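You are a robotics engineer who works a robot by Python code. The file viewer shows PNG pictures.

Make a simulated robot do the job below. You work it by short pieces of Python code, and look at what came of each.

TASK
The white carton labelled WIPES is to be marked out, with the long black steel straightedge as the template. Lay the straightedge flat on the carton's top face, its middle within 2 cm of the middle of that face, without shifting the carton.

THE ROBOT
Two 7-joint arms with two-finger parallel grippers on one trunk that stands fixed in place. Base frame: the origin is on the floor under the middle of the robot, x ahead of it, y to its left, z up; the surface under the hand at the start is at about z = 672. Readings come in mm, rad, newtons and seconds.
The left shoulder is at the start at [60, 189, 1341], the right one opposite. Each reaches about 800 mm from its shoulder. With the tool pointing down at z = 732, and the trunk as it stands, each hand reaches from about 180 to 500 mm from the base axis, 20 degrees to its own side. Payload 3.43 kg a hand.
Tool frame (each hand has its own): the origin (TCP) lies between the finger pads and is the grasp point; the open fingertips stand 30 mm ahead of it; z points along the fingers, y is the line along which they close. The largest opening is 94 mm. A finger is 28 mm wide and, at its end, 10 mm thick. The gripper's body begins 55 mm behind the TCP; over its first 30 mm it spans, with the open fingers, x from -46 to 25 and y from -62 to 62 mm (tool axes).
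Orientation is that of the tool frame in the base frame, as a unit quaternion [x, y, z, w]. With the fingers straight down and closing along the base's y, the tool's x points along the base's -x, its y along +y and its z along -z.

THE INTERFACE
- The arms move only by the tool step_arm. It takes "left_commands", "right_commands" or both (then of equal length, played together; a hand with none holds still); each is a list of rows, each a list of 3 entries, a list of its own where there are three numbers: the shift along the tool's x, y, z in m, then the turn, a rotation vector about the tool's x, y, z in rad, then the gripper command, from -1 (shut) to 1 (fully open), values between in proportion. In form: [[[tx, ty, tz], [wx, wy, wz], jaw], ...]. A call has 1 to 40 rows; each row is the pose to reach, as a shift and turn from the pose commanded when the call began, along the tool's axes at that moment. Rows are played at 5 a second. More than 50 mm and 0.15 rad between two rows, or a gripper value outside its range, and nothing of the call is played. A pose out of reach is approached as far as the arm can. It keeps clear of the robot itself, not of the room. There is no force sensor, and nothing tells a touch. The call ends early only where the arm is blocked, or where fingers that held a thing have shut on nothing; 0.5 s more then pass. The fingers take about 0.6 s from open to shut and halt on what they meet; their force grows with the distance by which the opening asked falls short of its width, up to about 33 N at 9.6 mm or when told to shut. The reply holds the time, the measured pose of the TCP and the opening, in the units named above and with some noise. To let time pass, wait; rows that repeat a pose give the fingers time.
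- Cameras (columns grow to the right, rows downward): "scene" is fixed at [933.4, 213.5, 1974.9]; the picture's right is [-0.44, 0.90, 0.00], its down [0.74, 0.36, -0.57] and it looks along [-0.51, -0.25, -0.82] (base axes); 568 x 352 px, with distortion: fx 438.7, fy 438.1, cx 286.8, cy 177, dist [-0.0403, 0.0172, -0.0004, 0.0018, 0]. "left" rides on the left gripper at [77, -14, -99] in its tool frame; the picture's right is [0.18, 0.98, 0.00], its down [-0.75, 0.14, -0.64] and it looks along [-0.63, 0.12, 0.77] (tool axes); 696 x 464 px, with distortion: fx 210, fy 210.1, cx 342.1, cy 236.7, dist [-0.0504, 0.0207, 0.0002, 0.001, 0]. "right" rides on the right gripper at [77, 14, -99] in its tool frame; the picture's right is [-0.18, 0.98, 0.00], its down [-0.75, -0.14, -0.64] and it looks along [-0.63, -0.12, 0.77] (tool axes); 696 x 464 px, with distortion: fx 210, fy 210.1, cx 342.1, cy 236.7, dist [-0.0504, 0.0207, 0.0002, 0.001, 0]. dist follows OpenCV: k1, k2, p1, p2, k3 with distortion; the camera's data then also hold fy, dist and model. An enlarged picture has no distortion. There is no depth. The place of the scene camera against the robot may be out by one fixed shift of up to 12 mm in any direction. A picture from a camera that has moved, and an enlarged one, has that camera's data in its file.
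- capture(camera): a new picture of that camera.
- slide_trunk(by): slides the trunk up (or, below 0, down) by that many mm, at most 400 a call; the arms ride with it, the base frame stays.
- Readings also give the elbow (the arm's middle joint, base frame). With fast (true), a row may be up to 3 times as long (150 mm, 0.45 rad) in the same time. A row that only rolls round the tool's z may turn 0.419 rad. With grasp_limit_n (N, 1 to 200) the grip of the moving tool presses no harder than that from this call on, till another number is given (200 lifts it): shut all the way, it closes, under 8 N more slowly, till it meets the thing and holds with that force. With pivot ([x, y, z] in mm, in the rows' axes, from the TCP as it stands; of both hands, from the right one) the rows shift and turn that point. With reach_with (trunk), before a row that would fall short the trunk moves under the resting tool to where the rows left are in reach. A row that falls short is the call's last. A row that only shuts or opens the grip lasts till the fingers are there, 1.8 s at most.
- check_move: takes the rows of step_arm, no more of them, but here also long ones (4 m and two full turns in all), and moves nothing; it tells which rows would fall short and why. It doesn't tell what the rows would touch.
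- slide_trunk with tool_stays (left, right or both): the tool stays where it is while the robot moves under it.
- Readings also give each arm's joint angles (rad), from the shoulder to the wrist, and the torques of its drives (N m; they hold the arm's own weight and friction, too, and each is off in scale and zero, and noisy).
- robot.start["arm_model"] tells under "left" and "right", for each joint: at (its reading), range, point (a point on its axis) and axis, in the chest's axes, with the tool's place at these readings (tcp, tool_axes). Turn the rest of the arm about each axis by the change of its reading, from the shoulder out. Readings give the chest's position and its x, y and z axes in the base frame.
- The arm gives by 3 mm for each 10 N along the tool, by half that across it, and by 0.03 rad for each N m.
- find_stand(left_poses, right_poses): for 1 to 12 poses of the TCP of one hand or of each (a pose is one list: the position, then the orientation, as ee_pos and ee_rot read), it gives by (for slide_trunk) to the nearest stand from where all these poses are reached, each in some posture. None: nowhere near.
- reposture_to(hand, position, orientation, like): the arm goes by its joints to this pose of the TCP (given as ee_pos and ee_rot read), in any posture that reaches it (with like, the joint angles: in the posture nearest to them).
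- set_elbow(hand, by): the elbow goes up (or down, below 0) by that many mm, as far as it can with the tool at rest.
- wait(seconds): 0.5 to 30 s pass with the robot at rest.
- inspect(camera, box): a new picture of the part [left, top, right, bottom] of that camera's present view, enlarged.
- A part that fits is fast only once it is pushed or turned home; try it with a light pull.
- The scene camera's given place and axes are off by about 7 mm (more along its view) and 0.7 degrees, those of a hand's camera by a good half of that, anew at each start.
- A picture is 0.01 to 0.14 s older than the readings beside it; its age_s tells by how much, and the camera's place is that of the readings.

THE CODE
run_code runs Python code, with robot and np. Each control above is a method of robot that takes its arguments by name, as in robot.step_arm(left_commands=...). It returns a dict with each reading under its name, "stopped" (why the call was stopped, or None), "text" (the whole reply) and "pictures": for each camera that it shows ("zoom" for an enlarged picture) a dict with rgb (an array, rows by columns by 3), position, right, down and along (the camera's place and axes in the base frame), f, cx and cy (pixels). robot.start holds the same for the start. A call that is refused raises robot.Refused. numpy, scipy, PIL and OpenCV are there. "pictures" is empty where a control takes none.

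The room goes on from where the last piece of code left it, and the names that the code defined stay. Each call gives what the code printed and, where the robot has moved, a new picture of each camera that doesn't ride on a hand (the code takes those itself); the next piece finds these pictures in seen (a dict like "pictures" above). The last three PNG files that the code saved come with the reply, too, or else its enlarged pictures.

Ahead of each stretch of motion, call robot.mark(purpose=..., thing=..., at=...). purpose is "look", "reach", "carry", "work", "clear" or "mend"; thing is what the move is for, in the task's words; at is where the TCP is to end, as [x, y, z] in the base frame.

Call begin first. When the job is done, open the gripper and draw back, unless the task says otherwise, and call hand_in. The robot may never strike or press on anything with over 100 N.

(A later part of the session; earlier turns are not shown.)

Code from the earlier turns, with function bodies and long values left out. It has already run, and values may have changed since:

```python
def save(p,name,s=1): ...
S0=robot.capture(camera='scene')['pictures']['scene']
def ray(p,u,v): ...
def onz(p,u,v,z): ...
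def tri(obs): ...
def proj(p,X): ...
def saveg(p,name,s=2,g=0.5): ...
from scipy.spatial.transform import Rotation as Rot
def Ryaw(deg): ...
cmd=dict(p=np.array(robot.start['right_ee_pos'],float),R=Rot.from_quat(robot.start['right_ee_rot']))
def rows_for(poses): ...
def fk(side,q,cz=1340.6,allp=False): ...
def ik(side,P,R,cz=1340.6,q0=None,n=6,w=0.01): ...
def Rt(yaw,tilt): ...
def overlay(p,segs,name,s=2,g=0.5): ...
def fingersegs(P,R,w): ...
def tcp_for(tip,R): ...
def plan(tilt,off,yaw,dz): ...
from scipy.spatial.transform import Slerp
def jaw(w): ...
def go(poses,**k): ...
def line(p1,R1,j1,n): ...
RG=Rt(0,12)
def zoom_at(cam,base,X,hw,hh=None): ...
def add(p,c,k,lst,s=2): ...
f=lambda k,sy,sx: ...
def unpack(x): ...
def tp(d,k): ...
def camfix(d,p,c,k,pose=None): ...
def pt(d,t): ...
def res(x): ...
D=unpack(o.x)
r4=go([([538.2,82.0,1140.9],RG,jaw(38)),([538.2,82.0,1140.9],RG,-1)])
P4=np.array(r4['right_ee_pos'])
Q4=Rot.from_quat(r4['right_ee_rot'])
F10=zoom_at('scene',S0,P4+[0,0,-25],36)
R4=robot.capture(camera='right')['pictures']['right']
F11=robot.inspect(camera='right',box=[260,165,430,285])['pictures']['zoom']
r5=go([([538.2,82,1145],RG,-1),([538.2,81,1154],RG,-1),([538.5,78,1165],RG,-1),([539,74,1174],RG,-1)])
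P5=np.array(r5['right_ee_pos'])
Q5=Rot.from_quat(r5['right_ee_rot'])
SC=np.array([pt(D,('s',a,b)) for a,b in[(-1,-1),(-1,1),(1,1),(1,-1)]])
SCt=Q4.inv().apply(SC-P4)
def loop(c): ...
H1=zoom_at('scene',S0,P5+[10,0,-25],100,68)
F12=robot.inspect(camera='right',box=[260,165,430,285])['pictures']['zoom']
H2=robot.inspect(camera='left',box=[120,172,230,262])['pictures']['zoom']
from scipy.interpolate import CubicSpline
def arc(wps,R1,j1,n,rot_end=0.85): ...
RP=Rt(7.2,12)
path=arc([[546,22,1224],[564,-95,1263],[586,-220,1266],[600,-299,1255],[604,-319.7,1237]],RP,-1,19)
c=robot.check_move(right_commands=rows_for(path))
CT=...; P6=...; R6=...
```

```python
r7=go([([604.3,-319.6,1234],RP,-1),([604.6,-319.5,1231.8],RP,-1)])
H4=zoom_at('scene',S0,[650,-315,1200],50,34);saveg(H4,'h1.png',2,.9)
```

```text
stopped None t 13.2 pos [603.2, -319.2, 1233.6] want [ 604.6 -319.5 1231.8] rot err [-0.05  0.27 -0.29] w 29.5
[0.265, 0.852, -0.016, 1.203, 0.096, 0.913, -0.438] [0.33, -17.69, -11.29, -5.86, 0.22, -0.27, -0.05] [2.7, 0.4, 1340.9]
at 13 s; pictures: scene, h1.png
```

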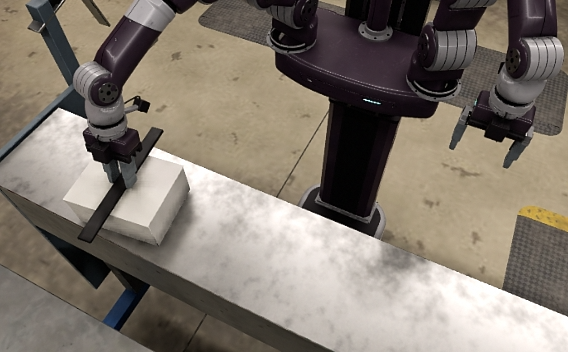

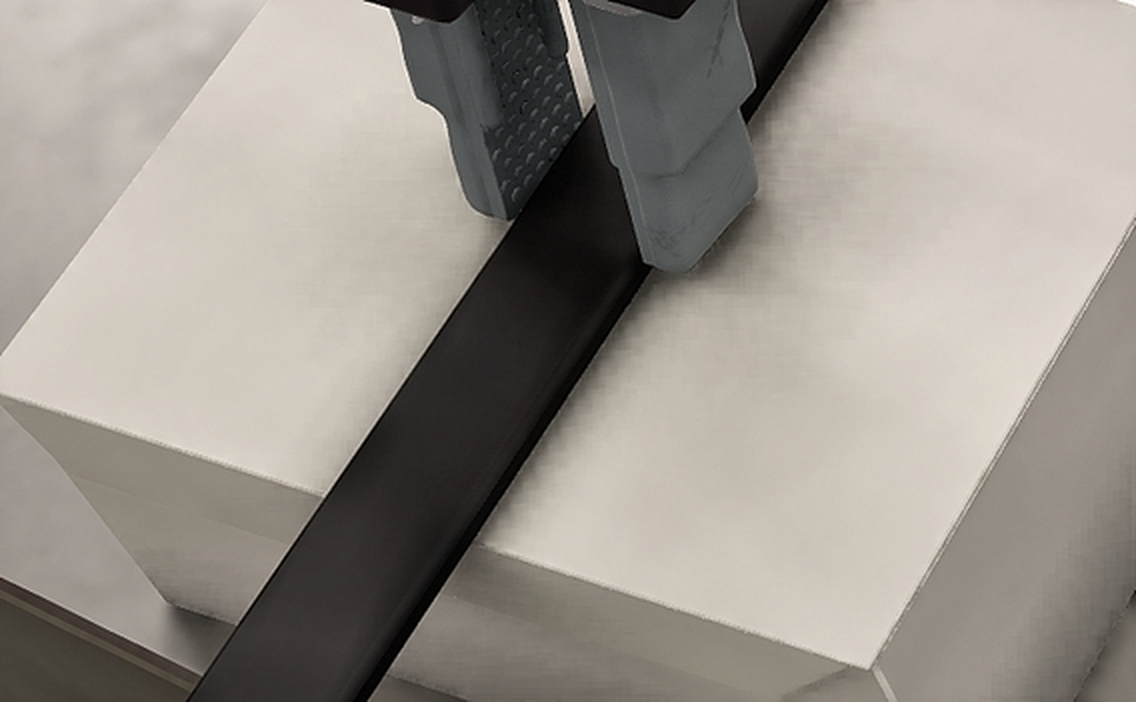

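```python
for i in range(2):
    c=robot.capture(camera='right');print({k:v for k,v in c.items() if k.startswith('right') or k=='time_s'},c['pictures']['right']['position'])
print(R6['position'],P6)
```

```text
{} [ 505.2 -317.5 1316.3]
{} [ 505.2 -317.5 1316.3]
[ 507.2 -318.  1320.1] [ 603.7 -320.1 1236.8]
at 13 s; pictures: none, as the robot has not moved
```

```python
r8=go([([604.8,-319.5,1230.3],RP,-1)])
ret=arc([[600,-320,1253],[575,-320,1290],[500,-310,1335]],Rt(7.2,16),1.0,8)
js=np.linspace(jaw(58),1,5).tolist()+[1.0]*3
rel=[(cmd['p'].copy(),RP,jaw(48))]+[(p,R,j) for (p,R,_),j in zip(ret,js)]
c=robot.check_move(right_commands=rows_for(rel));print(c['text'])
if c['text'].startswith('every row') and r8['right_ee_pos'][2]<1234:
    robot.mark(purpose='clear',thing='the long black steel straightedge',at=[500,-310,1335])
    r9=go(rel)
    H5=zoom_at('scene',S0,[612,-325,1200],105,70);overlay(camfix(D,H5,'S',None),loop(CT),'h1.png',g=.7)
    R9=robot.capture(camera='right')['pictures']['right'];overlay(camfix(D,R9,'R',None),loop(CT),'right.png',g=1)
    A6=robot.inspect(camera='scene',box=[58,140,195,250])['pictures']['zoom'];saveg(A6,'a5.png',2,2)
```

```text
stopped None t 13.6 pos [603.3, -319.1, 1233.3] want [ 604.8 -319.5 1230.3] rot err [-0.26  0.03 -0.31] w 29.5
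[0.265, 0.852, -0.014, 1.204, 0.098, 0.908, -0.44] [-0.08, -16.77, -11.03, -5.93, 0.13, -0.01, 0.02] [2.5, 0.5, 1340.9]
every row is in reach
stopped None t 16.2 pos [497.6, -310.4, 1336.0] want [ 500. -310. 1335.] rot err [-0.18  0.22 -0.28] w 94.3
[0.323, 0.342, 0.035, 1.663, 0.152, 0.855, -0.531] [0.36, -10.72, -9.13, -5.61, 0.16, -0.24, -0.06] [1.9, -0.5, 1340.8]
at 16 s; pictures: scene, h1.png, right.png, a5.png
```

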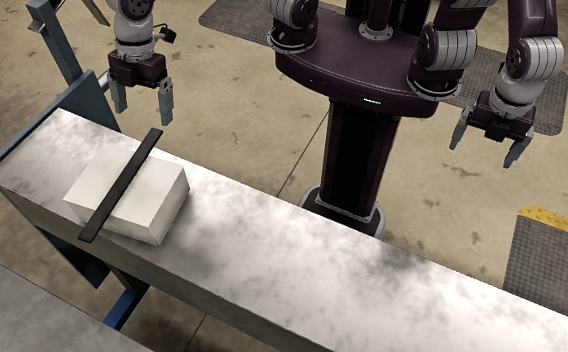

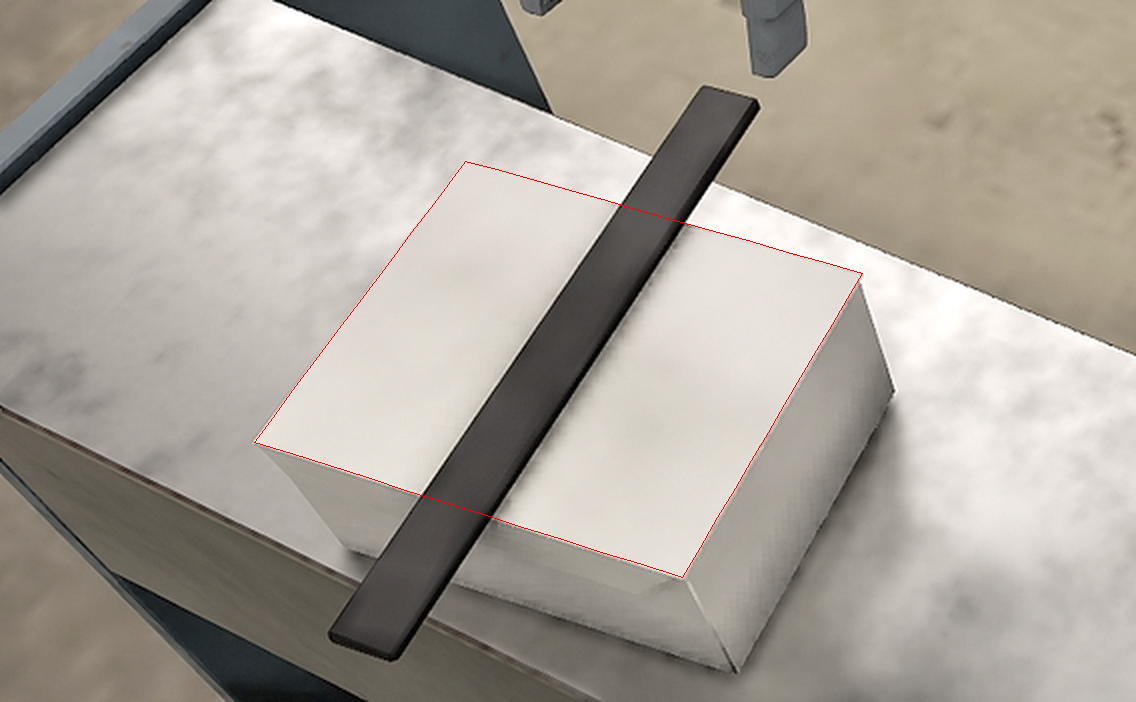

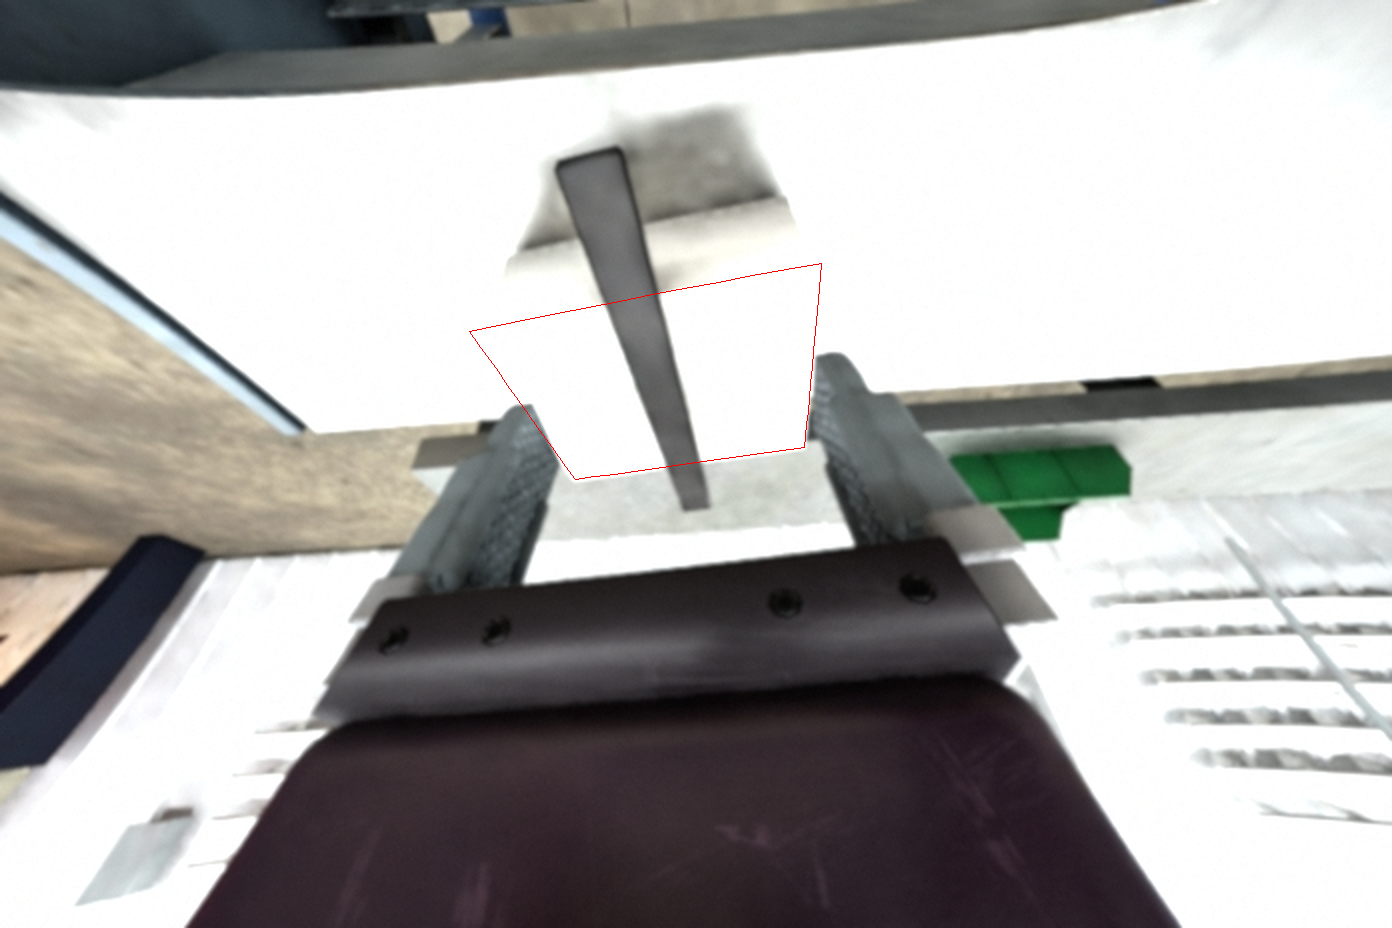

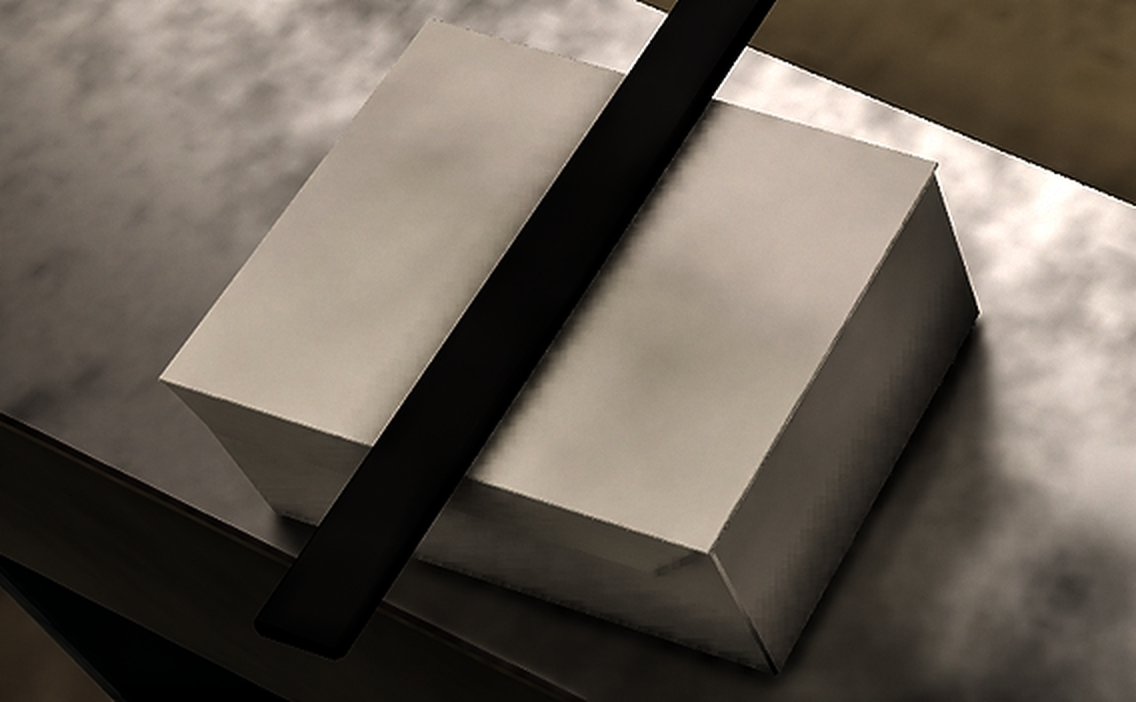

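```python
h=camfix(D,H5,'S',None)
E=np.array([onz(h,u/2,v/2,1206.6) for u,v in[(704,87),(755,100),(390,651),(332,633)]])
print(E,E.mean(0)-CT.mean(0),np.linalg.norm(E[0]-E[3]))
a=camfix(D,A6,'S',None)
print('carton shift',[onz(a,*(np.array(n)/2),1198.5)-onz(a,*(np.array(o_)/2),1198.5) for o_,n in[((936,162),(937,162)),((708,552),(709,552)),((159,377),(160,377))]])
rr=camfix(D,R9,'R',None)
print('ends',tri([(h,729.5/2,93.5/2),(rr,591/2,161/2)]),tri([(h,361/2,642/2),(rr,696/2,509/2)]))
A7=robot.inspect(camera='right',box=[215,60,435,265])['pictures']['zoom'];saveg(A7,'a7.png',2,1.3)
```

```text
[[ 462.7  -351.02 1206.6 ]
 [ 459.03 -325.27 1206.6 ]
 [ 752.55 -287.63 1206.6 ]
 [ 756.23 -312.89 1206.6 ]] [-0.51  0.2   8.08] 295.99407437254575
carton shift [array([-0.15,  0.31,  0.  ]), array([-0.14,  0.28,  0.  ]), array([-0.14,  0.29,  0.  ])]
ends (array([ 461.12, -337.7 , 1207.05]), array([0.08, 0.08])) (array([ 754.16, -302.21, 1205.07]), array([0.8, 0.8]))
at 16 s; pictures: a7.png
```

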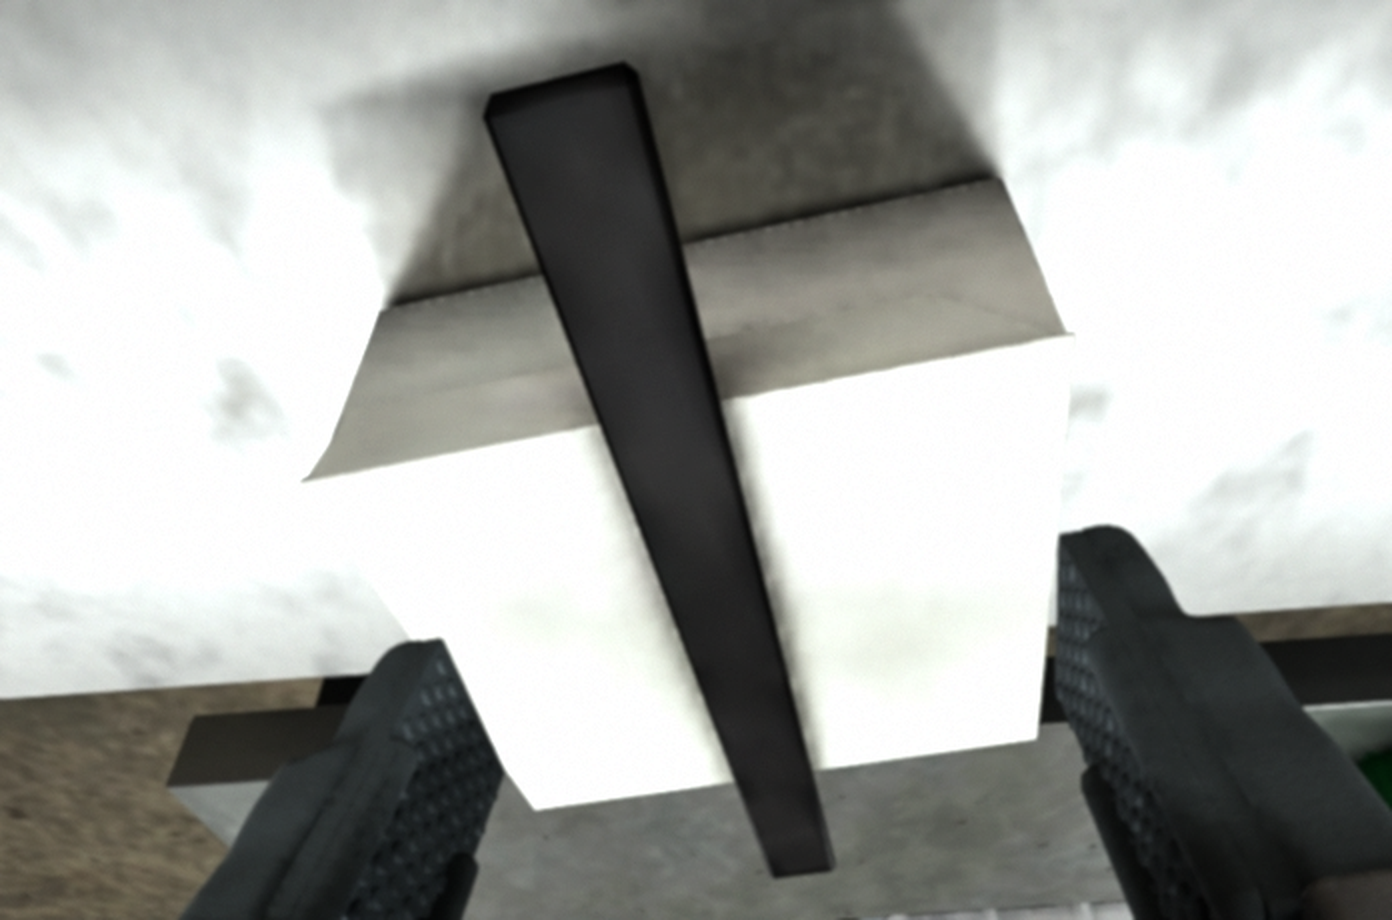

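Request:
hand_in()

```text
Handed in.
```

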